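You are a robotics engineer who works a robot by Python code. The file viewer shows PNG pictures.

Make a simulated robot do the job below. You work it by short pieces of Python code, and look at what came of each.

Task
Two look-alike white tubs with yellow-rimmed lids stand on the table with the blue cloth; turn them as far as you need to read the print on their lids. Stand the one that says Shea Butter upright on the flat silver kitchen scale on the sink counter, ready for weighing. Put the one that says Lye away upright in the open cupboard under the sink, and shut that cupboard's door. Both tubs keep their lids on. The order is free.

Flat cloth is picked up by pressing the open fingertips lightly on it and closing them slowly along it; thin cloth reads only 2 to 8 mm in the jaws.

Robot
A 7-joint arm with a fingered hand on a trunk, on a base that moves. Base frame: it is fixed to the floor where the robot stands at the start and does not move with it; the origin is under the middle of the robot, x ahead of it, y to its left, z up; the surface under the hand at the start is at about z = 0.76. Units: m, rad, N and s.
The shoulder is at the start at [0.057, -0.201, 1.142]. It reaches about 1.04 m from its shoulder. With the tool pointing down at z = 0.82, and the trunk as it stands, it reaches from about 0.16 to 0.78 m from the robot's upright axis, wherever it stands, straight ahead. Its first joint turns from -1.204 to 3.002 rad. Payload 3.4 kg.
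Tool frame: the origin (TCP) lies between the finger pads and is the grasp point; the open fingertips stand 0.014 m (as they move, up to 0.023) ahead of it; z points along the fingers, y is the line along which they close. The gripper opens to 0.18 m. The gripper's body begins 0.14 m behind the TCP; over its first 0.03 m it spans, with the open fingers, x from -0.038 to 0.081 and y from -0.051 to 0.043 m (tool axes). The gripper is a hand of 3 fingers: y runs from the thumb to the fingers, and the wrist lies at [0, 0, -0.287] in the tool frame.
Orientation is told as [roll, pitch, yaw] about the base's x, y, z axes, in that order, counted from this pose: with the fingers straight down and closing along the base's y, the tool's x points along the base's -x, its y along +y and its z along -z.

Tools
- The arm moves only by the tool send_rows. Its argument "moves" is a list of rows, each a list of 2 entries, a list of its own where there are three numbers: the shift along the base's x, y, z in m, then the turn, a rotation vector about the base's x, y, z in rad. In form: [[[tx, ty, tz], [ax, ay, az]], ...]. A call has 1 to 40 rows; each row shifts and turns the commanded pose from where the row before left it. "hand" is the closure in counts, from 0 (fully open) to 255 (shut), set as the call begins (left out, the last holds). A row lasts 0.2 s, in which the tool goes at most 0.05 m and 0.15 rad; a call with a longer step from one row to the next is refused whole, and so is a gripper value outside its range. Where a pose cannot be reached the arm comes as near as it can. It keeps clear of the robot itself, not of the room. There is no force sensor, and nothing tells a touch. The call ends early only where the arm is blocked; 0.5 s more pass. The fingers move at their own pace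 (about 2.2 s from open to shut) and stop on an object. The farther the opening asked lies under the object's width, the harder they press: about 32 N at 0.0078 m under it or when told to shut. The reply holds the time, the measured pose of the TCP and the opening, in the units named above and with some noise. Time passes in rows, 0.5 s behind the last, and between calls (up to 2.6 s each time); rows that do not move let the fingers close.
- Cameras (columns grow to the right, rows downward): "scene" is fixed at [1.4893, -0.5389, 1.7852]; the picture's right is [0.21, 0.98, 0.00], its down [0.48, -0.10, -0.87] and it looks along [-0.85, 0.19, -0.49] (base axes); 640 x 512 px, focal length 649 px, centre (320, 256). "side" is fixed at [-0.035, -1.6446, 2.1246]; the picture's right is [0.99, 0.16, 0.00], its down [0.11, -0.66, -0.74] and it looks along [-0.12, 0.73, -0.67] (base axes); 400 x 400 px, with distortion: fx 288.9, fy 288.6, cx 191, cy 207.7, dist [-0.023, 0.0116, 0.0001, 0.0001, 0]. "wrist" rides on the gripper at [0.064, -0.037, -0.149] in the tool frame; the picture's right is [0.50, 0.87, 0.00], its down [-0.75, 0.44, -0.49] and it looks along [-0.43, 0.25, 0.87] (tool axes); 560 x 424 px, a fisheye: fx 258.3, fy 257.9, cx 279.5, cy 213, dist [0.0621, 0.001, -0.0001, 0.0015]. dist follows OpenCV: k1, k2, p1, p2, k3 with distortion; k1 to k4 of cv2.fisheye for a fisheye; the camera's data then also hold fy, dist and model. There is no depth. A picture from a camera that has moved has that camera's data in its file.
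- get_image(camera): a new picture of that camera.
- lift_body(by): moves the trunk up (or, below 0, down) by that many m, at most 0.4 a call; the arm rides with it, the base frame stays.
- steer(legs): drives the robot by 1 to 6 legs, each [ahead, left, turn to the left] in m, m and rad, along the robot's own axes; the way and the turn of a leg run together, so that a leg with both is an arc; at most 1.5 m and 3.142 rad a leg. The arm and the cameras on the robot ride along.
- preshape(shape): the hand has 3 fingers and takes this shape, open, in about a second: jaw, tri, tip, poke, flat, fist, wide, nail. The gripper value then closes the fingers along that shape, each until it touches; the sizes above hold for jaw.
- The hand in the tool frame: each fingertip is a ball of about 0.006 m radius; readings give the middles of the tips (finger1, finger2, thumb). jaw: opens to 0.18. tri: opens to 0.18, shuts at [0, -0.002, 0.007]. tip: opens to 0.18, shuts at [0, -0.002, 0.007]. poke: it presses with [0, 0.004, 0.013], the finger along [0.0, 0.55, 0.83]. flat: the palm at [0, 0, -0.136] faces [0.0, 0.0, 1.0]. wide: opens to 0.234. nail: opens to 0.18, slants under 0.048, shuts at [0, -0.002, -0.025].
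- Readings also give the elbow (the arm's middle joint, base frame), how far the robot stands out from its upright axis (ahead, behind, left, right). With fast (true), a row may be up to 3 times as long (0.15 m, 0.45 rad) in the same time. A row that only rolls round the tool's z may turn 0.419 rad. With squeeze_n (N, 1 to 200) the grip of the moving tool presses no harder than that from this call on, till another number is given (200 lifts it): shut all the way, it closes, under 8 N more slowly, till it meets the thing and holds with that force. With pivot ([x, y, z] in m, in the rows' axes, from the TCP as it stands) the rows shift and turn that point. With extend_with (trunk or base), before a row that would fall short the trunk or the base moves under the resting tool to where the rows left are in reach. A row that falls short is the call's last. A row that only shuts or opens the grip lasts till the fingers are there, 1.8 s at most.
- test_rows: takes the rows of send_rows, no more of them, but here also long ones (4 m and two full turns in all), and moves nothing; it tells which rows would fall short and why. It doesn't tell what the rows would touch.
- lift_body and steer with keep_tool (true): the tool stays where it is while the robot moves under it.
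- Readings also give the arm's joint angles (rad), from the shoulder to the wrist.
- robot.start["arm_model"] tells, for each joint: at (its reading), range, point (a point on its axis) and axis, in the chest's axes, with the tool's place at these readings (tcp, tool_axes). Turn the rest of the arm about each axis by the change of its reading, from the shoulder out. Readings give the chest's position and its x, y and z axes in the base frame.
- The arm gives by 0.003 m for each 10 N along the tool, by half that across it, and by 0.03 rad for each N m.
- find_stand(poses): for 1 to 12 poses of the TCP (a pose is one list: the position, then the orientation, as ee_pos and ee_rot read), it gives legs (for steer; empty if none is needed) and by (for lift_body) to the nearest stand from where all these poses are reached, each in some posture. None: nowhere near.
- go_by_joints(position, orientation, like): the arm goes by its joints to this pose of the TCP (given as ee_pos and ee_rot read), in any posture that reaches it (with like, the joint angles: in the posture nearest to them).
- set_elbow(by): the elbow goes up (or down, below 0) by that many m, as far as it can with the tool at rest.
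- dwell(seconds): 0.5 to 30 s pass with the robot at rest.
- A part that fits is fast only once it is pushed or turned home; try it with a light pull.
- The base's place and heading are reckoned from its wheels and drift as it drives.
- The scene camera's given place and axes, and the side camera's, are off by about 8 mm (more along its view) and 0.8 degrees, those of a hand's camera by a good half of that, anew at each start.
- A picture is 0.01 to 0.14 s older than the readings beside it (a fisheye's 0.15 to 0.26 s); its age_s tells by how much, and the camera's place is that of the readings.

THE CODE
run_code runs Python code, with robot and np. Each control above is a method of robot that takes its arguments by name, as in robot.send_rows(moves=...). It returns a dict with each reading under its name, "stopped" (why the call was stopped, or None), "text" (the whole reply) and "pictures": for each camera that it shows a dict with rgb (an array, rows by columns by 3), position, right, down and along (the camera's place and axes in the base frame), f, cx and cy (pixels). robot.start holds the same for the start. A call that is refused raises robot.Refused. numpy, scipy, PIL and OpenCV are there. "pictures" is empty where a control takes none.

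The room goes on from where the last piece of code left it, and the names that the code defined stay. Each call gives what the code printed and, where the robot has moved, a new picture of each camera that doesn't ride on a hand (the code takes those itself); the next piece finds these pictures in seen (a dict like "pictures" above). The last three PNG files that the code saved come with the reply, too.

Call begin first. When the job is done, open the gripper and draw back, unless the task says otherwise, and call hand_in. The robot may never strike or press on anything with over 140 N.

Request:
begin()

```text
The code runs in /workdir/runs/start0.
t: 0.0
ee_pos: [0.3058, -0.4271, 1.1331]
ee_rot: [0.0, 0.002, 0.001]
gripper_width: 0.1797
shape: jaw
fingertips: [[0.0828, 0.0477, 0.0074], [-0.0833, 0.0474, 0.0068], [-0.0005, -0.0965, 0.0073]]
joint angles: [0.693, 2.03, -0.103, 1.916, -1.016, 1.881, 1.847]
elbow: [-0.0062, -0.5472, 1.2992]
trunk travel left (down, up): [-0.25, 0.292]
robot x, y, heading: [0.0001, -0.0006, 0.004]
stands out: [0.398, 0.256, 0.238, 0.634]
chest position: [0.0392, -0.0077, 1.1438]
chest axes: [[0.9921, 0.0007, -0.1251], [0.0, 1.0, 0.0059], [0.1251, -0.0058, 0.9921]]
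at 0 s; pictures: scene, side
```

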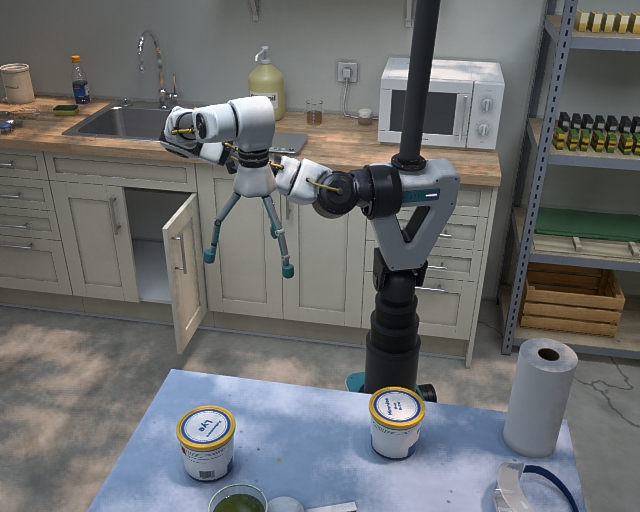

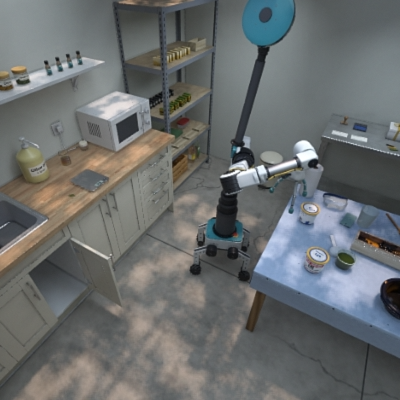

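```python
import cv2, json
from PIL import Image
print(robot.start.keys())
for k,v in robot.start.items():
    if k not in('pictures','text'): print(k,v)
for c,p in robot.start['pictures'].items():
    print(c,{k:v for k,v in p.items() if k!='rgb'})
def save(img,name,s=1,box=None):
    if isinstance(img,dict): img=img['rgb']
    if box: img=img[box[1]:box[3],box[0]:box[2]]
    if s!=1: img=cv2.resize(img,None,fx=s,fy=s,interpolation=cv2.INTER_CUBIC)
    Image.fromarray(img).save(name)
r=robot.get_image(camera='wrist')
w=r['pictures']['wrist']; print({k:v for k,v in w.items() if k!='rgb'})
save(w,'w.png',2)
save(robot.start['pictures']['scene'],'s.png',2)
save(robot.start['pictures']['side'],'d.png',3)
```

```text
dict_keys(['stopped', 'text', 't', 'ee_pos', 'ee_rot', 'gripper_width', 'shape', 'fingertips', 'joint angles', 'elbow', 'trunk travel left (down, up)', 'robot x, y, heading', 'stands out', 'chest position', 'chest axes', 'pictures', 'arm_model'])
stopped None
t 0.0
ee_pos [0.3058, -0.4271, 1.1331]
ee_rot [0.0, 0.002, 0.001]
gripper_width 0.1797
shape jaw
fingertips [[0.0828, 0.0477, 0.0074], [-0.0833, 0.0474, 0.0068], [-0.0005, -0.0965, 0.0073]]
joint angles [0.693, 2.03, -0.103, 1.916, -1.016, 1.881, 1.847]
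elbow [-0.0062, -0.5472, 1.2992]
trunk travel left (down, up) [-0.25, 0.292]
robot x, y, heading [0.0001, -0.0006, 0.004]
stands out [0.398, 0.256, 0.238, 0.634]
chest position [0.0392, -0.0077, 1.1438]
chest axes [[0.9921, 0.0007, -0.1251], [0.0, 1.0, 0.0059], [0.1251, -0.0058, 0.9921]]
arm_model {'at': [0.69324, 2.02912, -0.10315, 1.91655, -1.01596, 1.88181, 1.84621], 'range': [[-1.15192, 2.96706], [-0.40143, 2.56563], [-2.56563, 2.56563], [0.03491, 2.51327], [-2.86234, 2.86234], [-2.00713, 2.00713], [-3.00197, 3.00197]], 'point': [[0.018, -0.1194, 0.0011], [0.018, -0.1943, 0.0016], [-0.0148, -0.2975, 0.0414], [-0.0648, -0.5399, 0.1525], [0.0345, -0.5375, 0.2163], [0.2269, -0.4102, 0.3138], [0.2339, -0.4108, 0.2592]], 'axis': [[-0.0007, -1.0, 0.0058], [-0.7682, -0.0032, -0.6403], [-0.2839, -0.8946, 0.345], [-0.4917, 0.4448, 0.7486], [0.8707, 0.2628, 0.4158], [-0.2691, 0.9621, -0.0447], [0.1256, -0.011, -0.992]], 'slides': [False, False, False, False, False, False, False], 'tcp': [0.263, -0.4133, 0.0289], 'tool_axes': [[-0.9921, -0.0007, -0.1256], [0.0007, 0.9999, -0.0109], [0.1256, -0.011, -0.992]]}
scene {'position': array([ 1.4893, -0.5389,  1.7852]), 'right': array([0.2133, 0.977 , 0.    ]), 'down': array([ 0.481 , -0.105 , -0.8704]), 'along': array([-0.8504,  0.1857, -0.4923]), 'f': 649.3, 'cx': 320.0, 'cy': 256.0, 'age_s': 0.02}
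wrist {'position': array([ 0.2415, -0.4634,  1.2828]), 'right': array([-0.5006,  0.8657,  0.    ]), 'down': array([0.7534, 0.4356, 0.4924]), 'along': array([ 0.4262,  0.2466, -0.8704]), 'f': 258.3, 'cx': 279.5, 'cy': 213.0, 'fy': 257.9, 'dist': array([ 0.0621,  0.001 , -0.0001,  0.0015]), 'model': 'fisheye', 'age_s': 0.209}
side {'position': array([-0.035 , -1.6446,  2.1246]), 'right': array([0.9874, 0.1583, 0.    ]), 'down': array([ 0.1065, -0.6643, -0.7398]), 'along': array([-0.1171,  0.7305, -0.6728]), 'f': 288.9, 'cx': 191.0, 'cy': 207.7, 'fy': 288.6, 'dist': array([-0.023 ,  0.0116,  0.0001,  0.0001,  0.    ]), 'model': 'radial', 'age_s': 0.031}
{'position': array([ 0.2415, -0.4634,  1.2828]), 'right': array([-0.5006,  0.8657,  0.    ]), 'down': array([0.7534, 0.4356, 0.4924]), 'along': array([ 0.4262,  0.2466, -0.8704]), 'f': 258.3, 'cx': 279.5, 'cy': 213.0, 'fy': 257.9, 'dist': array([ 0.0621,  0.001 , -0.0001,  0.0015]), 'model': 'fisheye', 'age_s': 0.209}
at 0 s; pictures: w.png, s.png, d.png
```

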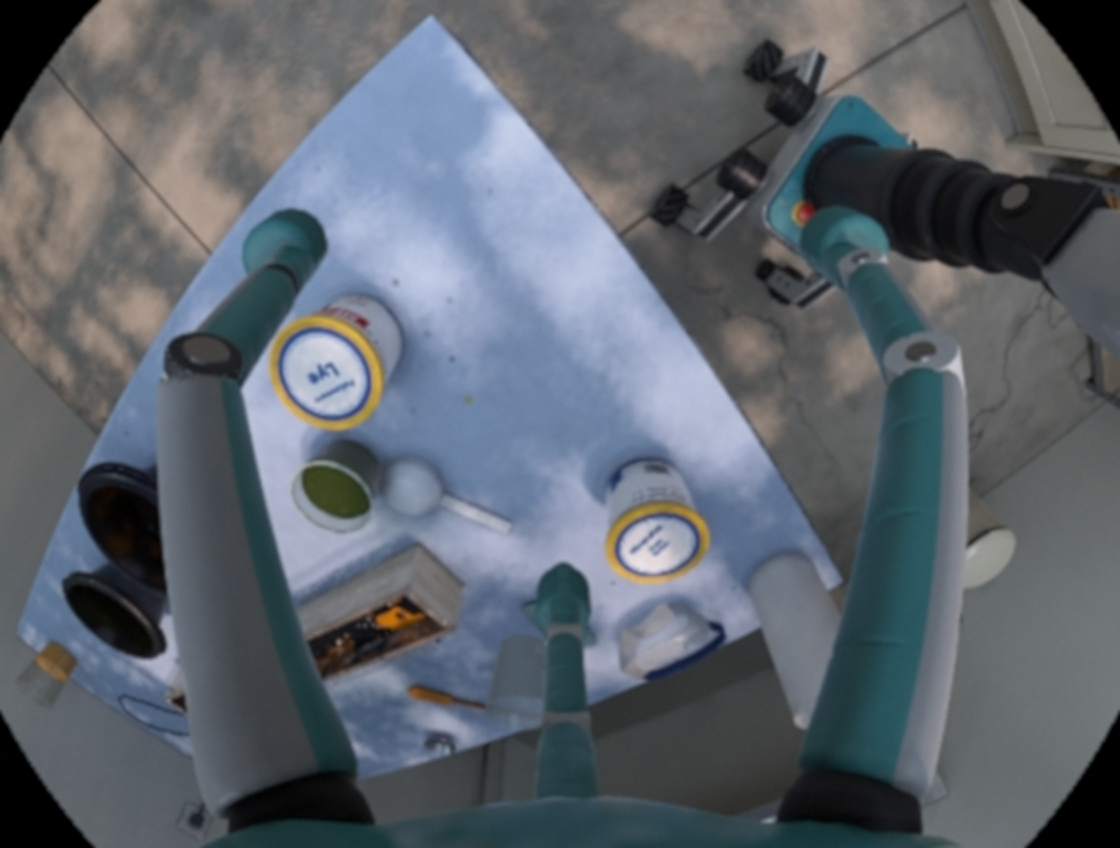

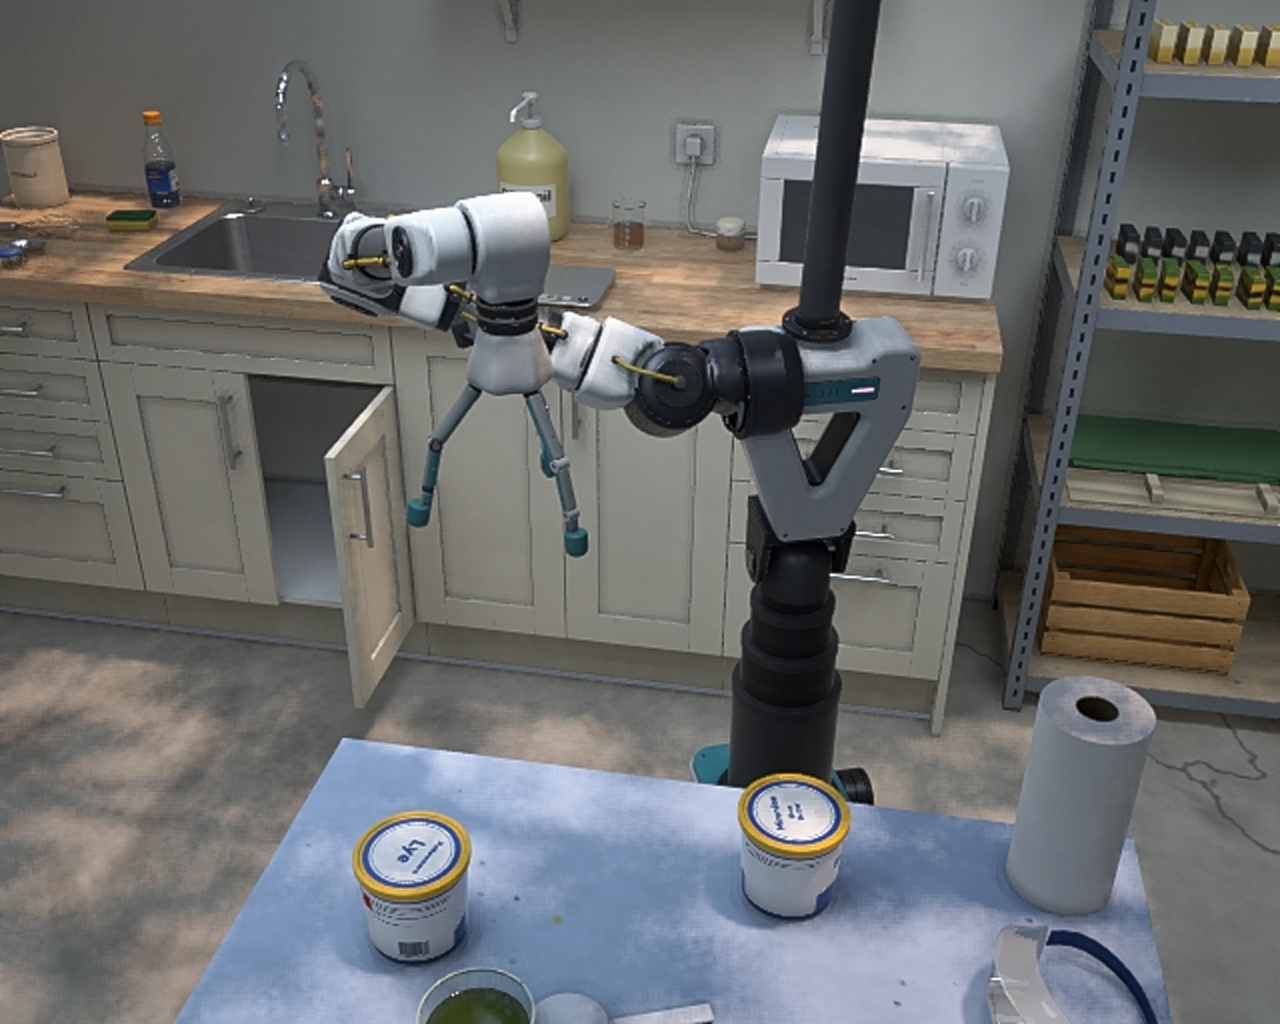

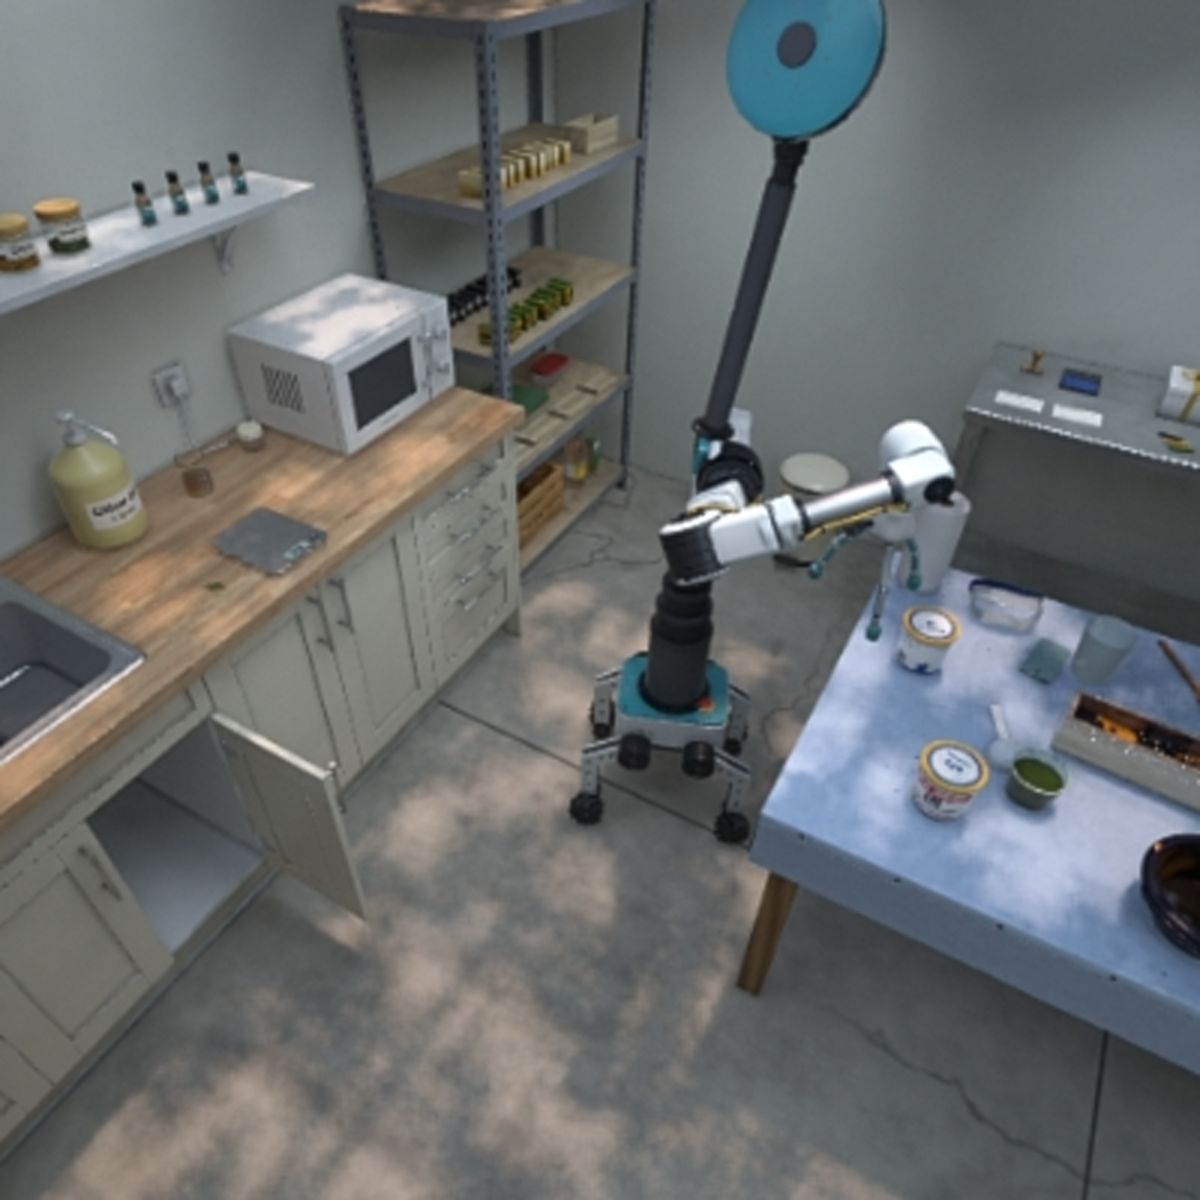

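```python
from scipy.spatial.transform import Rotation as Rot
np.set_printoptions(precision=4,suppress=True)
def ray(c,u,v):
    f=c['f']; fy=c.get('fy',f)
    K=np.array([[f,0,c['cx']],[0,fy,c['cy']],[0,0,1.]])
    m=c.get('model')
    if m=='fisheye':
        x=(u-c['cx'])/f; y=(v-c['cy'])/fy; td=np.hypot(x,y); k=c['dist']; t=td
        for _ in range(20):
            t=td/(1+k[0]*t**2+k[1]*t**4+k[2]*t**6+k[3]*t**8)
        d=np.array([np.sin(t)*x/(td+1e-12),np.sin(t)*y/(td+1e-12),np.cos(t)])
    elif m=='radial':
        p=cv2.undistortPoints(np.array([[[u,v]]],float),K,np.array(c['dist']))[0,0]; d=np.array([p[0],p[1],1])
    else: d=np.array([(u-c['cx'])/f,(v-c['cy'])/fy,1])
    D=d[0]*c['right']+d[1]*c['down']+d[2]*c['along']
    return np.array(c['position']),D/np.linalg.norm(D)
def proj(c,P):
    P=np.atleast_2d(P)-c['position']; x=P@c['right']; y=P@c['down']; z=P@c['along']
    f=c['f']; fy=c.get('fy',f); m=c.get('model')
    if m=='fisheye':
        r=np.hypot(x,y); t=np.arctan2(r,z); k=c['dist']; td=t*(1+k[0]*t**2+k[1]*t**4+k[2]*t**6+k[3]*t**8)
        a=x/(r+1e-12)*td; b=y/(r+1e-12)*td
    else:
        a=x/z;b=y/z
        if m=='radial':
            k=c['dist']; r2=a*a+b*b; s=1+k[0]*r2+k[1]*r2**2; a=a*s;b=b*s
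    return np.stack([c['cx']+f*a,c['cy']+fy*b],-1)
def onz(c,u,v,z):
    o,d=ray(c,u,v); return o+d*(z-o[2])/d[2]
def tri(*obs):
    A=np.zeros((3,3));b=np.zeros(3);rs=[ray(*o) for o in obs]
    for o,d in rs:
        M=np.eye(3)-np.outer(d,d);A+=M;b+=M@o
    p=np.linalg.solve(A,b)
    return p,np.array([np.linalg.norm(np.cross(p-o,d)) for o,d in rs])
S0=robot.start['pictures']['scene'];D0=robot.start['pictures']['side'];W0=w
print('lye',tri((S0,206,426),(D0,318,255),(W0,163.5,185.5)))
print('shea',tri((S0,397.5,406),(D0,310.5,208),(W0,329,271)))
print('table corner',tri((S0,171.5,369.5),(D0,254,271),(W0,215.5,8)))
print('counter corner',tri((S0,500,175),(D0,175,136)))
print('door top free',tri((S0,163.5,229),(D0,110,259)))
print('door bottom free',tri((S0,179,354),(D0,122,306)))
print('door top hinge',tri((S0,195,193),(D0,71,238.5)))
print('opening bot left',tri((S0,139,301.5),(D0,58,320)))
print('opening top left',tri((S0,123,187),(D0,28,274)))
print('scale corner front right',tri((S0,299,153),(D0,109,178.5)))
print('scale corner back right',tri((S0,307,134),(D0,87,169)))
save(S0,'a.png',6,(160,370,450,500))
save(S0,'b.png',5,(90,160,230,370))
save(D0,'c.png',6,(0,140,160,340))
```

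```text
lye (array([ 0.5032, -0.5554,  0.8621]), array([0.0066, 0.0085, 0.0057]))
shea (array([ 0.5224, -0.1622,  0.8547]), array([0.0065, 0.0142, 0.0088]))
table corner (array([ 0.1732, -0.6319,  0.7504]), array([0.0052, 0.009 , 0.0086]))
counter corner (array([-0.5321,  0.5807,  0.8852]), array([0.0118, 0.0118]))
door top free (array([-0.6965, -0.6453,  0.7052]), array([0.0018, 0.0018]))
door bottom free (array([-0.7165, -0.646 ,  0.1227]), array([0.0081, 0.0081]))
door top hinge (array([-1.0179, -0.5178,  0.6956]), array([0.0005, 0.0005]))
opening bot left (array([-1.1424, -0.8206,  0.1239]), array([0.0008, 0.0008]))
opening top left (array([-1.1487, -0.8134,  0.6907]), array([0.0038, 0.0038]))
scale corner front right (array([-0.8718, -0.1043,  0.8945]), array([0.0057, 0.0057]))
scale corner back right (array([-1.0678, -0.0322,  0.9029]), array([0.008, 0.008]))
at 0 s; pictures: a.png, b.png, c.png
```

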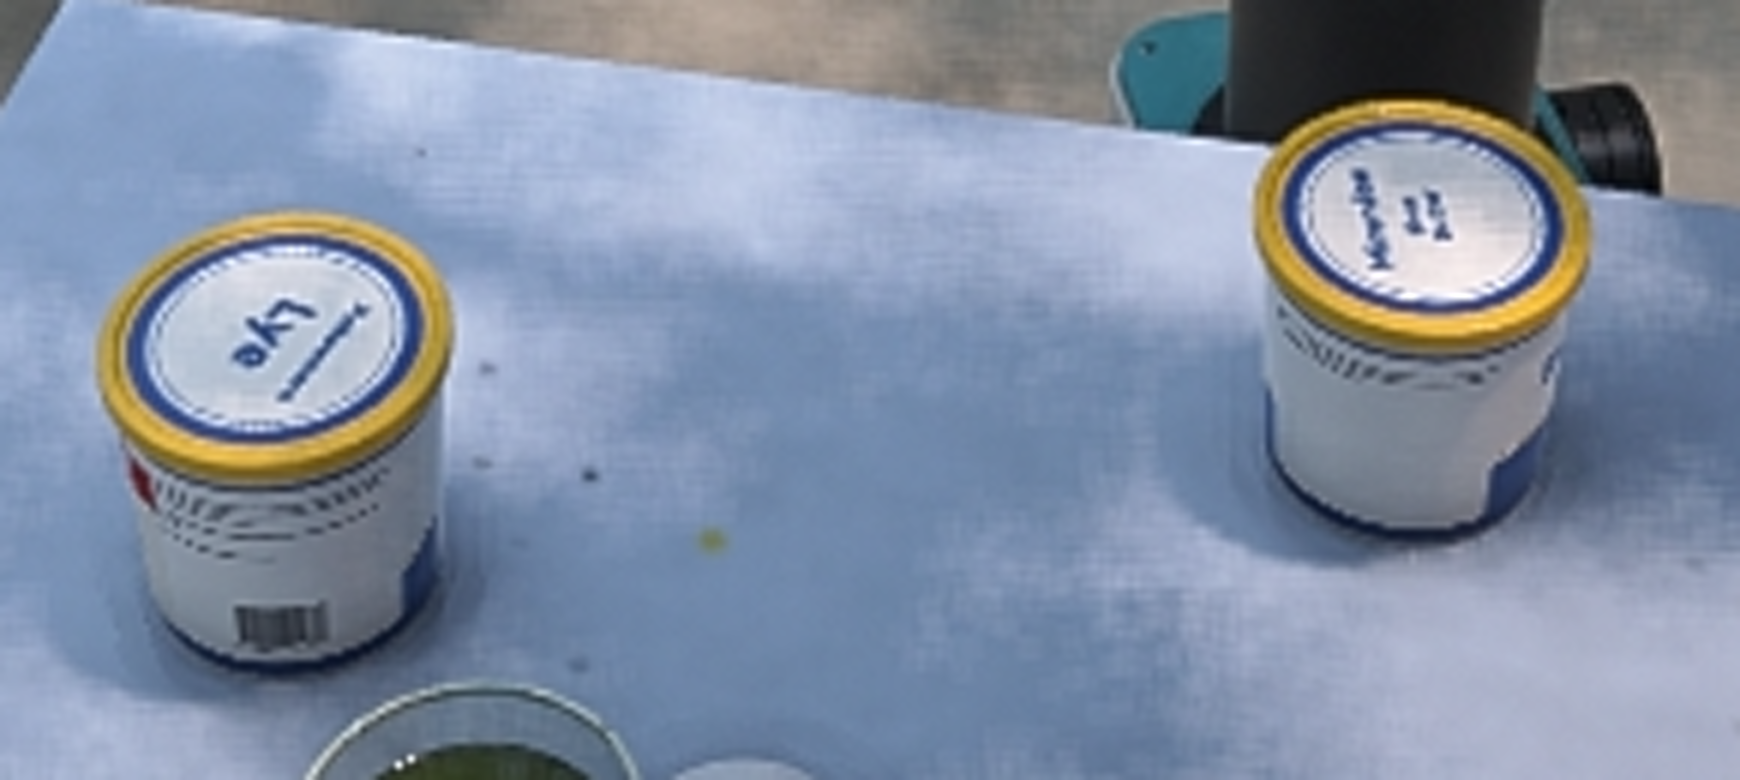

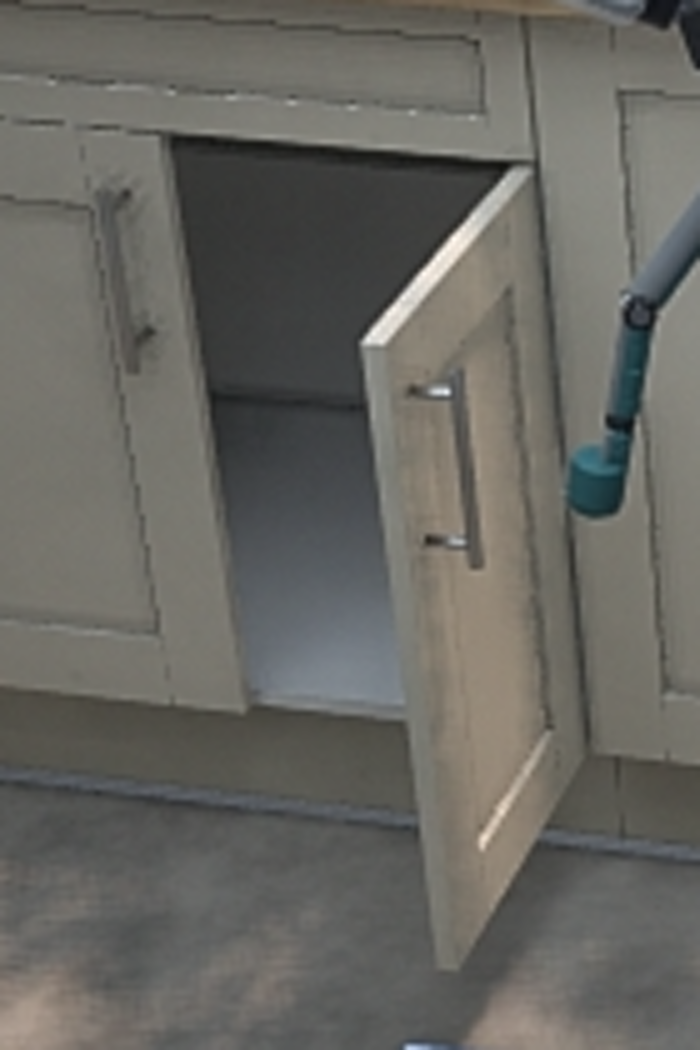

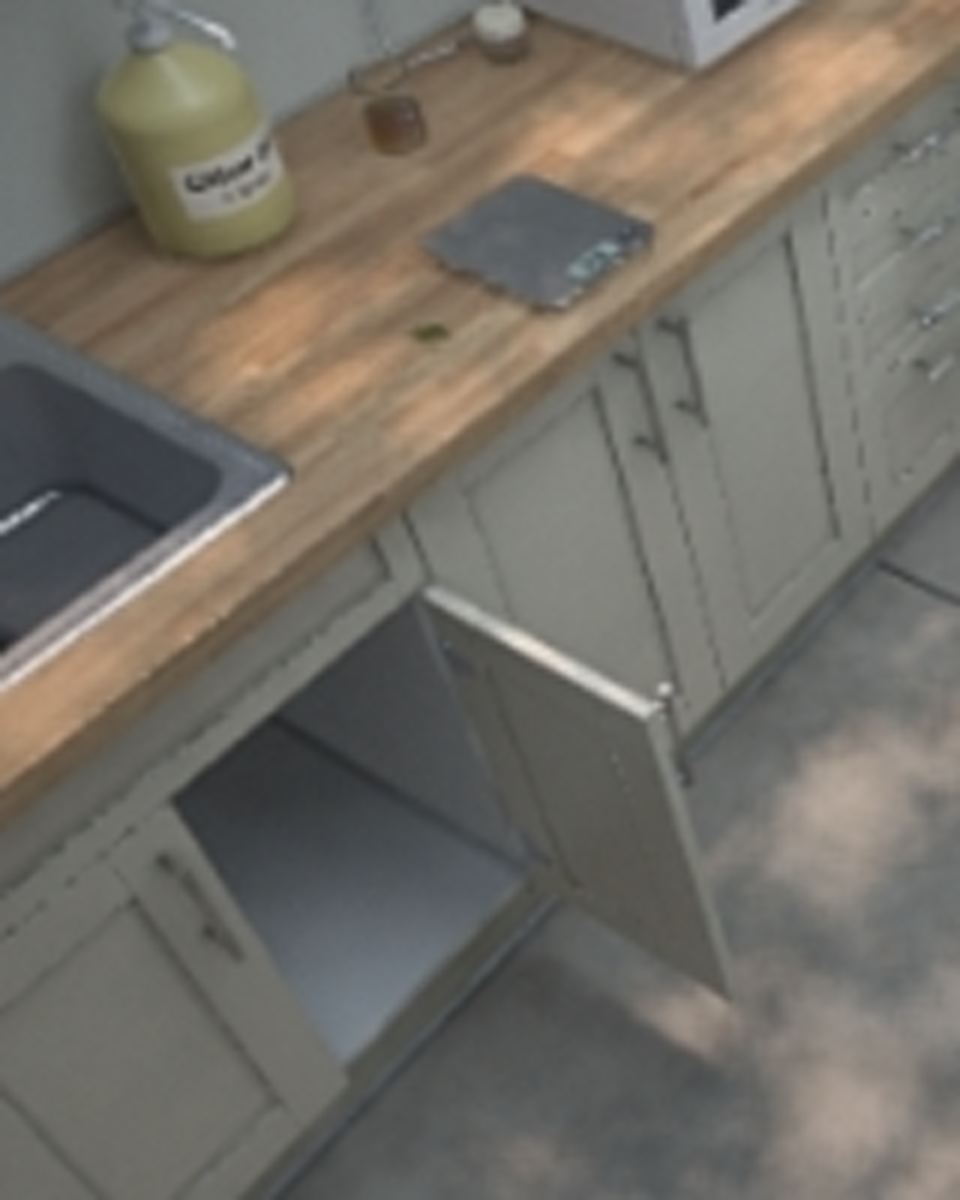

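```python
R0=np.diag([-1.,1,-1])
def Rof(e): return Rot.from_euler('xyz',e).as_matrix()@R0
def Eof(R): return Rot.from_matrix(R@R0.T).as_euler('xyz')
last=dict(robot.start)
def upd(r,show=True):
    global last
    if 'ee_pos' in r: last=r
    if show: print('t',r.get('t'),'stop',r.get('stopped'),'p',r.get('ee_pos'),'rot',r.get('ee_rot'),'w',r.get('gripper_width'),'q',r.get('joint angles'),'elb',r.get('elbow'),'base',r.get('robot x, y, heading'))
    return r
def rows_to(p,R=None,step=0.03,astep=0.1,p0=None,Rs=None):
    p0=np.array(last['ee_pos']) if p0 is None else np.array(p0); Rs=Rof(last['ee_rot']) if Rs is None else Rs
    d=np.array(p)-p0; rv=np.zeros(3) if R is None else Rot.from_matrix(R@Rs.T).as_rotvec()
    n=int(max(1,np.ceil(np.linalg.norm(d)/step),np.ceil(np.linalg.norm(rv)/astep)))
    return [[(d/n).tolist(),(rv/n).tolist()]]*n
def send(rows,show=True,**k):
    for i in range(0,len(rows),40):
        r=upd(robot.send_rows(moves=rows[i:i+40],**k),show)
        if r['stopped']: print(r['text']); break
    return r
def goto(p,R=None,step=0.03,astep=0.1,**k): return send(rows_to(p,R,step,astep),**k)
Z=[[0,0,0],[0,0,0]]
def wimg():
    robot.dwell(seconds=0.5)
    r=robot.get_image(camera='wrist'); return r['pictures']['wrist']
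r=goto([0.522,-0.162,1.0],Rof([0,0,0]))
print(r['text'])
W1=wimg(); save(W1,'w.png',2)
```

```text
t 3.8 stop None p [0.5201, -0.16, 1.0016] rot [0.001, 0.002, 0.001] w 0.1797 q [-0.635, 2.464, 0.824, 1.738, -0.991, 1.342, 2.328] elb [0.2876, -0.4255, 1.3559] base [0.0001, -0.0006, 0.004]
t: 3.8
ee_pos: [0.5201, -0.16, 1.0016]
ee_rot: [0.001, 0.002, 0.001]
gripper_width: 0.1797
shape: jaw
fingertips: [[0.0828, 0.0477, 0.0074], [-0.0833, 0.0474, 0.0068], [-0.0005, -0.0965, 0.0073]]
joint angles: [-0.635, 2.464, 0.824, 1.738, -0.991, 1.342, 2.328]
elbow: [0.2876, -0.4255, 1.3559]
joints allow a turn about the tool's z of: [0.698, -5.411]
trunk travel left (down, up): [-0.25, 0.292]
robot x, y, heading: [0.0001, -0.0006, 0.004]
stands out: [0.62, 0.255, 0.238, 0.516]
chest position: [0.0403, -0.0048, 1.1431]
chest axes: [[0.9919, 0.0006, -0.1271], [-0.0001, 1.0, 0.0041], [0.1271, -0.004, 0.9919]]
at 4 s; pictures: scene, side, w.png
```

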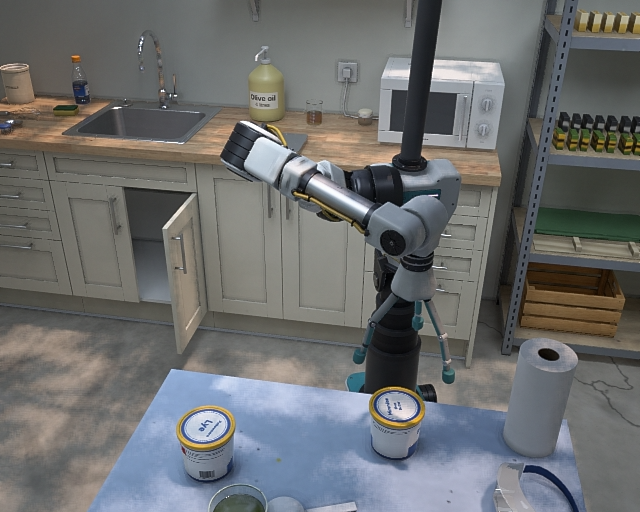

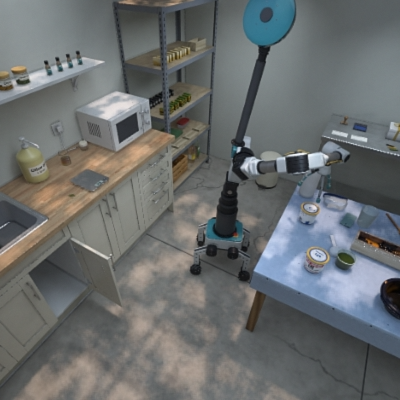

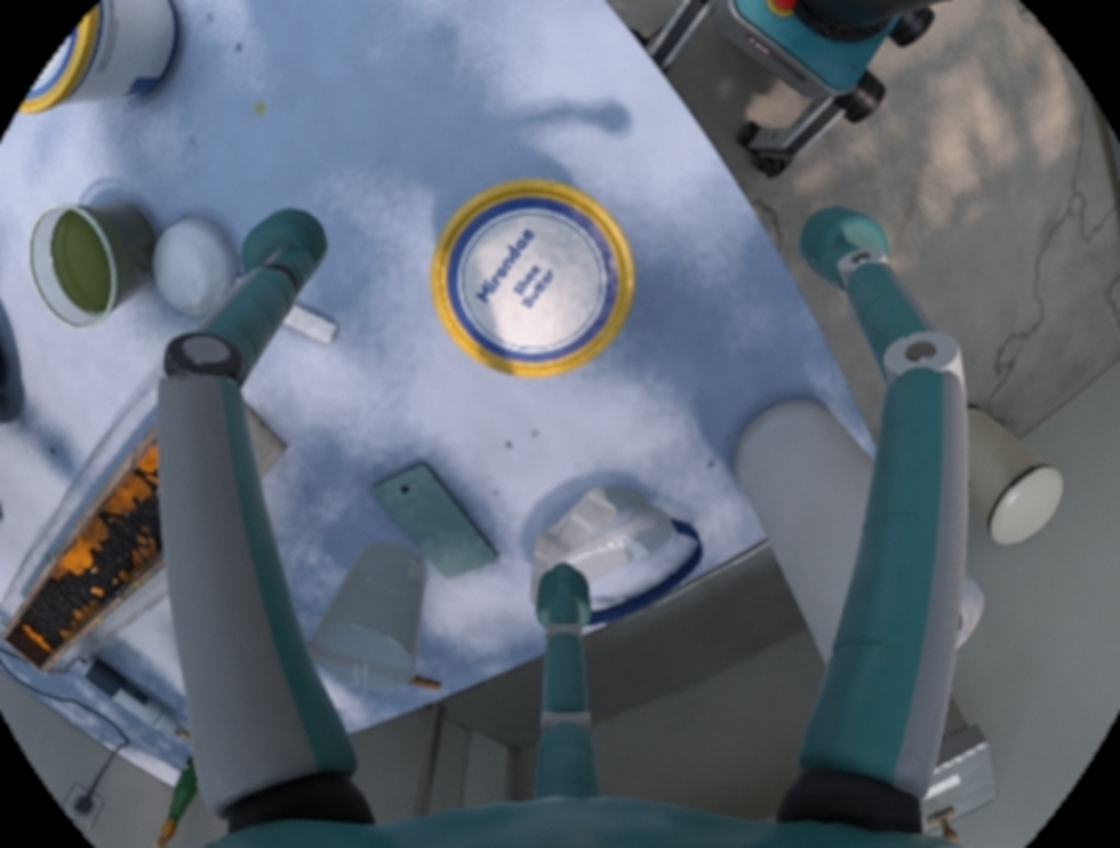

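```python
from scipy.optimize import least_squares
def rim(c,uv,rad):
    im=c['rgb']; s=4
    big=cv2.resize(im,None,fx=s,fy=s,interpolation=cv2.INTER_CUBIC).astype(float)
    y=(np.minimum(big[...,0],big[...,1])-big[...,2])/(big.max(-1)+10)
    m=(y>0.28).astype(np.uint8)
    yy,xx=np.mgrid[:m.shape[0],:m.shape[1]]
    m[np.hypot(xx/s-uv[0],yy/s-uv[1])>rad]=0
    cs,_=cv2.findContours(m,cv2.RETR_EXTERNAL,cv2.CHAIN_APPROX_NONE)
    cnt=max(cs,key=lambda k:cv2.contourArea(cv2.convexHull(k)))
    h=cv2.convexHull(cnt)[:,0,:]
    return (h+0.5)/s-0.5
def fitlid(obs,x0,fixz=None):
    rays=[[ray(c,u,v) for u,v in pts] for c,pts in obs]
    def res(x):
        z=x[2] if fixz is None else fixz
        out=[]
        for rr in rays:
            for o,d in rr:
                p=o+d*(z-o[2])/d[2]; out.append(np.hypot(*(p[:2]-x[:2]))-x[3])
        return out
    s=least_squares(res,x0); return s.x,np.std(s.fun)
a=rim(W1,(266,139),58); b=rim(W0,(329,271),30)
print(fitlid([(W1,a),(W0,b)],[.52,-.16,.86,.055]))
for z in (.85,.86,.87): print(z,fitlid([(W1,a)],[.52,-.16,.86,.055],z),fitlid([(W0,b)],[.52,-.16,.86,.055],z))
tips=np.array(last['ee_pos'])+np.array(last['fingertips'])@Rof(last['ee_rot']).T
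print(proj(W1,tips)*2, proj(seen['scene'],tips))
r=send([Z]*5,hand=100); print(r['fingertips'])
W2=wimg(); save(W2,'w.png',2)
S=robot.get_image(camera='scene')['pictures']['scene']; save(S,'a.png',4,(320,240,500,480))
```

```text
(array([ 0.524 , -0.175 ,  0.8598,  0.0573]), np.float64(0.0004972364492656031))
0.85 (array([ 0.5262, -0.1743,  0.8638,  0.0592]), np.float64(0.0002998681669478527)) (array([ 0.5307, -0.1684,  0.8918,  0.0588]), np.float64(0.0007303936470564071))
0.86 (array([ 0.5238, -0.175 , -0.159 ,  0.0572]), np.float64(0.0002898758925603162)) (array([ 0.524 , -0.1752,  0.858 ,  0.0574]), np.float64(0.000713517638115381))
0.87 (array([ 0.5215, -0.1757, -0.157 ,  0.0552]), np.float64(0.00027988361735384646)) (array([ 0.5173, -0.182 ,  0.8911,  0.056 ]), np.float64(0.0006966416296798072))
[[815.5776 258.324 ]
 [555.156  590.5418]
 [294.0278 258.9209]] [[411.5993 321.4803]
 [440.9598 371.402 ]
 [355.5577 354.981 ]]
t 6.5 stop None p [0.5202, -0.16, 1.0016] rot [0.001, 0.002, 0.001] w 0.1112 q [-0.635, 2.464, 0.824, 1.738, -0.991, 1.342, 2.328] elb [0.2876, -0.4255, 1.3559] base [0.0001, -0.0006, 0.004]
[[0.0531, 0.031, 0.0082], [-0.0525, 0.0309, 0.0083], [0.0002, -0.0605, 0.0077]]
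at 7 s; pictures: scene, side, w.png, a.png
```

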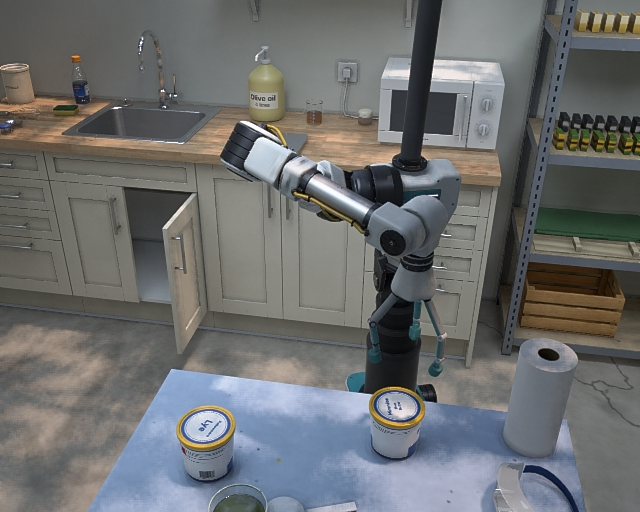

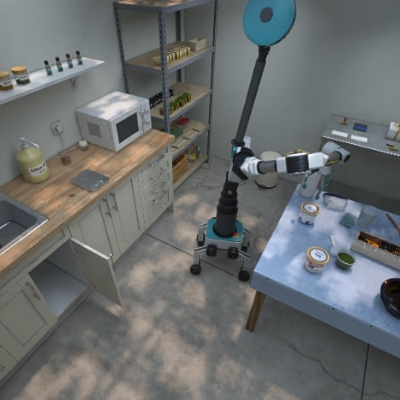

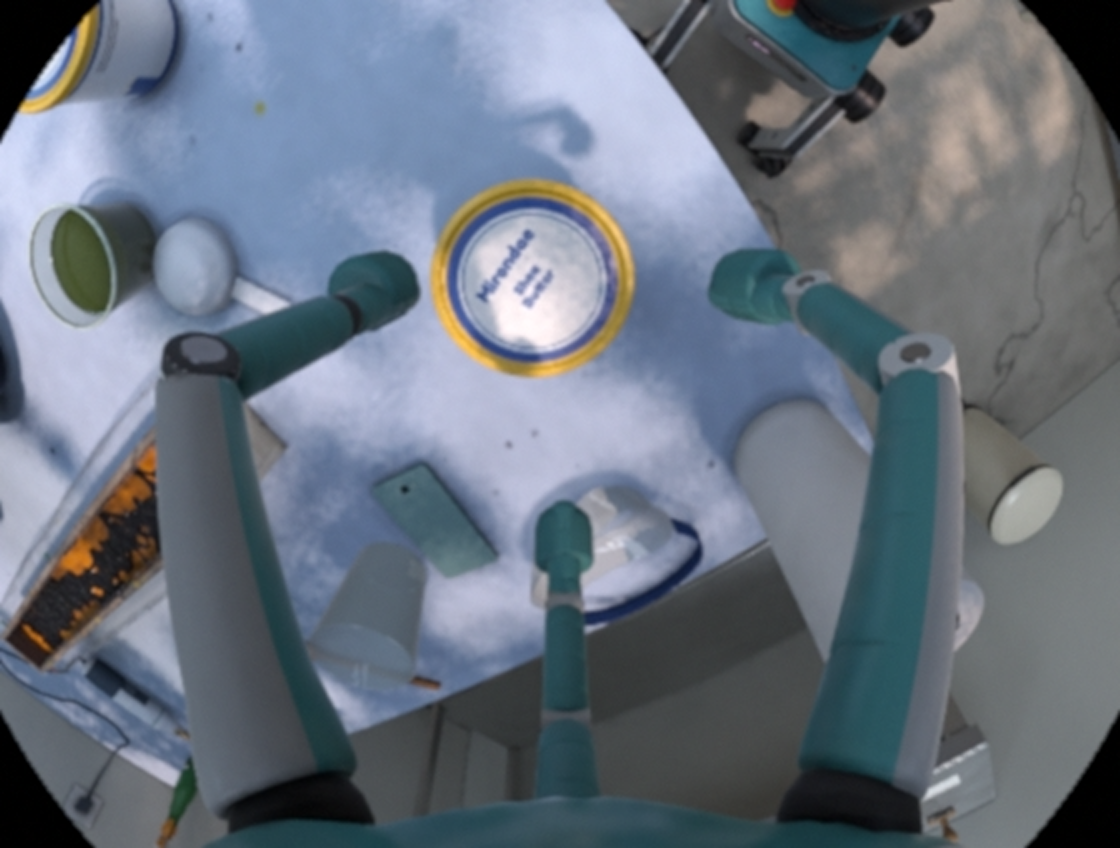

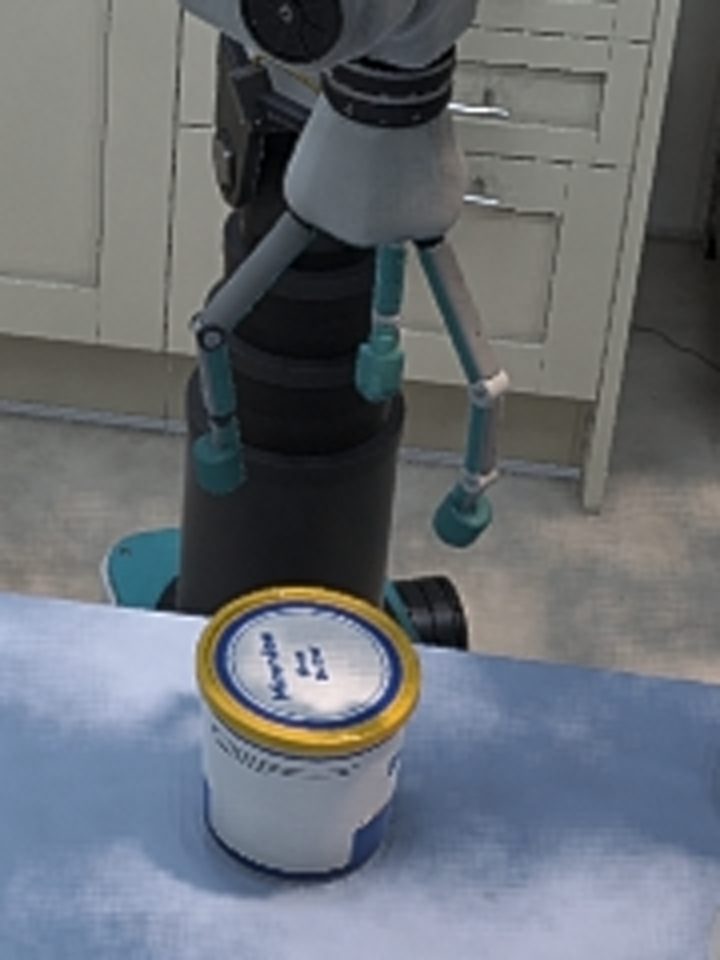

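```python
def shot():
    r=robot.dwell(seconds=0.5); upd(r,False)
    c=dict(robot.get_image(camera='wrist')['pictures']['wrist'])
    c['tcp']=np.array(last['ee_pos']); c['R']=Rof(last['ee_rot']); return c
W0['tcp']=np.array(robot.start['ee_pos']);W0['R']=Rof(robot.start['ee_rot'])
W1['tcp']=np.array([0.5201,-0.16,1.0016]);W1['R']=Rof([.001,.002,.001])
V=[W0,W1]; FX=[]
for p,yaw in (([0.50,-0.20,1.02],1.1),([0.524,-0.176,1.05],2.2),([0.524,-0.176,0.96],3.1),([0.524,-0.176,0.92],2.09)):
    r=goto(p,Rof([0,0,yaw]),astep=0.14,hand=0)
    V.append(shot())
    FX.append((robot.get_image(camera='scene')['pictures']['scene'],robot.get_image(camera='side')['pictures']['side'],dict(last)))
obs=[]
for c in V:
    ctr=proj(c,[.524,-.175,.86])[0]; rad=np.linalg.norm(proj(c,[[.524+.057*np.cos(a),-.175+.057*np.sin(a),.86] for a in np.arange(0,6.3,.3)])-ctr,axis=1).max()+10
    obs.append((c,rim(c,ctr,rad)))
    print(fitlid([obs[-1]],[.52,-.16,.86,.055],.86))
save(np.vstack([np.hstack([V[2]['rgb'],V[3]['rgb']]),np.hstack([V[4]['rgb'],V[5]['rgb']])]),'w.png')
```

```text
t 9.1 stop None p [0.5001, -0.2001, 1.0206] rot [0.004, -0.007, 1.102] w 0.18 q [-0.672, 2.3, 0.969, 1.782, -1.091, 1.492, 1.237] elb [0.2693, -0.4719, 1.3202] base [0.0001, -0.0006, 0.004]
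t 11.7 stop None p [0.5242, -0.1776, 1.05] rot [-0.003, -0.003, 2.197] w 0.18 q [-0.754, 2.37, 1.115, 1.662, -1.094, 1.587, 0.155] elb [0.2934, -0.4475, 1.3181] base [0.0001, -0.0006, 0.004]
t 14.0 stop None p [0.5246, -0.1757, 0.9602] rot [0.001, -0.002, 3.109] w 0.18 q [-0.88, 2.34, 1.1, 1.751, -1.208, 1.464, -0.702] elb [0.3083, -0.4578, 1.2801] base [0.0001, -0.0006, 0.004]
t 16.7 stop None p [0.524, -0.1762, 0.9194] rot [-0.001, 0.006, 2.087] w 0.18 q [-0.833, 2.372, 0.946, 1.785, -1.196, 1.326, 0.319] elb [0.3119, -0.4506, 1.2863] base [0.0001, -0.0006, 0.004]
(array([ 0.524 , -0.1752,  0.858 ,  0.0574]), np.float64(0.000713517638115381))
(array([ 0.5238, -0.175 , -0.159 ,  0.0572]), np.float64(0.0002898758925603162))
(array([ 0.5267, -0.1756,  0.86  ,  0.0571]), np.float64(0.00034192425896075953))
(array([ 0.5294, -0.1762,  0.86  ,  0.0567]), np.float64(0.0004500047359510894))
(array([ 0.5282, -0.1746,  0.86  ,  0.0574]), np.float64(0.00024284399174161916))
(array([ 0.5261, -0.1765,  0.86  ,  0.0578]), np.float64(0.0002467625213981166))
at 17 s; pictures: scene, side, w.png
```

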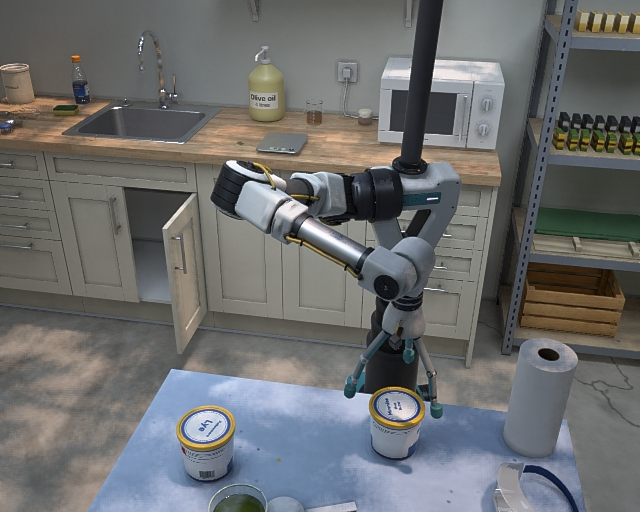

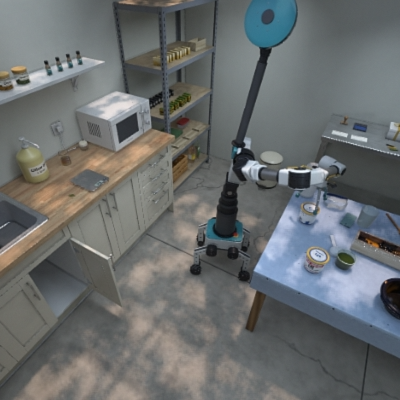

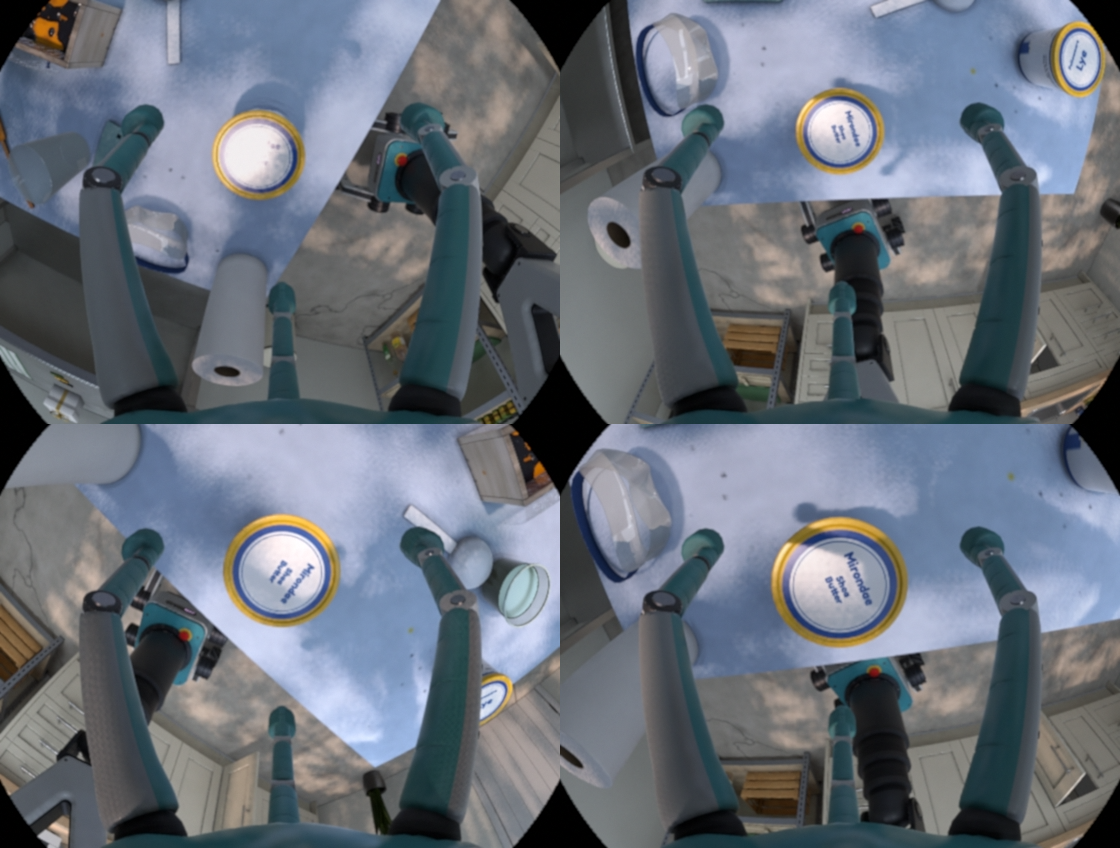

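```python
print(fitlid(obs,[.52,-.16,.86,.055]))
print('speck',tri((W0,234.5,199.5),(W1,130,54),(V[3],973-560,71),(V[4],410,630.5-424),(V[5],1011-560,477-424)))
print('table far corner',onz(S0,567,420,.755),onz(S0,171.5,369.5,.755), 'w',onz(W0,215.5,8,.755))
print('towel',onz(S0,548,354,1.0),onz(S0,531,440,.755))
r=goto([0.5265,-0.1755,0.89],Rof([0,0,2.09]),step=0.015)
r=goto([0.5265,-0.1755,0.826],Rof([0,0,2.09]),step=0.012)
c=shot(); save(c,'w.png',2)
S=robot.get_image(camera='scene')['pictures']['scene']; save(S,'a.png',4,(320,280,500,480))
```

```text
(array([ 0.5264, -0.1751,  0.8568,  0.058 ]), np.float64(0.0013304027875209181))
speck (array([ 0.5236, -0.4234,  0.7524]), array([0.0026, 0.0023, 0.0032, 0.0009, 0.0019]))
table far corner [0.5522 0.229  0.755 ] [ 0.1863 -0.6286  0.755 ] w [ 0.1787 -0.6376  0.755 ]
towel [0.6043 0.1069 1.    ] [0.5904 0.1211 0.755 ]
t 18.2 stop None p [0.5265, -0.1743, 0.8905] rot [-0.002, -0.002, 2.089] w 0.18 q [-0.899, 2.382, 0.916, 1.78, -1.23, 1.257, 0.318] elb [0.3178, -0.4452, 1.2807] base [0.0002, -0.0006, 0.004]
t 19.8 stop None p [0.5257, -0.1756, 0.8275] rot [0.006, 0.003, 2.089] w 0.18 q [-1.031, 2.405, 0.888, 1.766, -1.321, 1.154, 0.351] elb [0.336, -0.4433, 1.2539] base [0.0002, -0.0006, 0.004]
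at 20 s; pictures: scene, side, w.png, a.png
```

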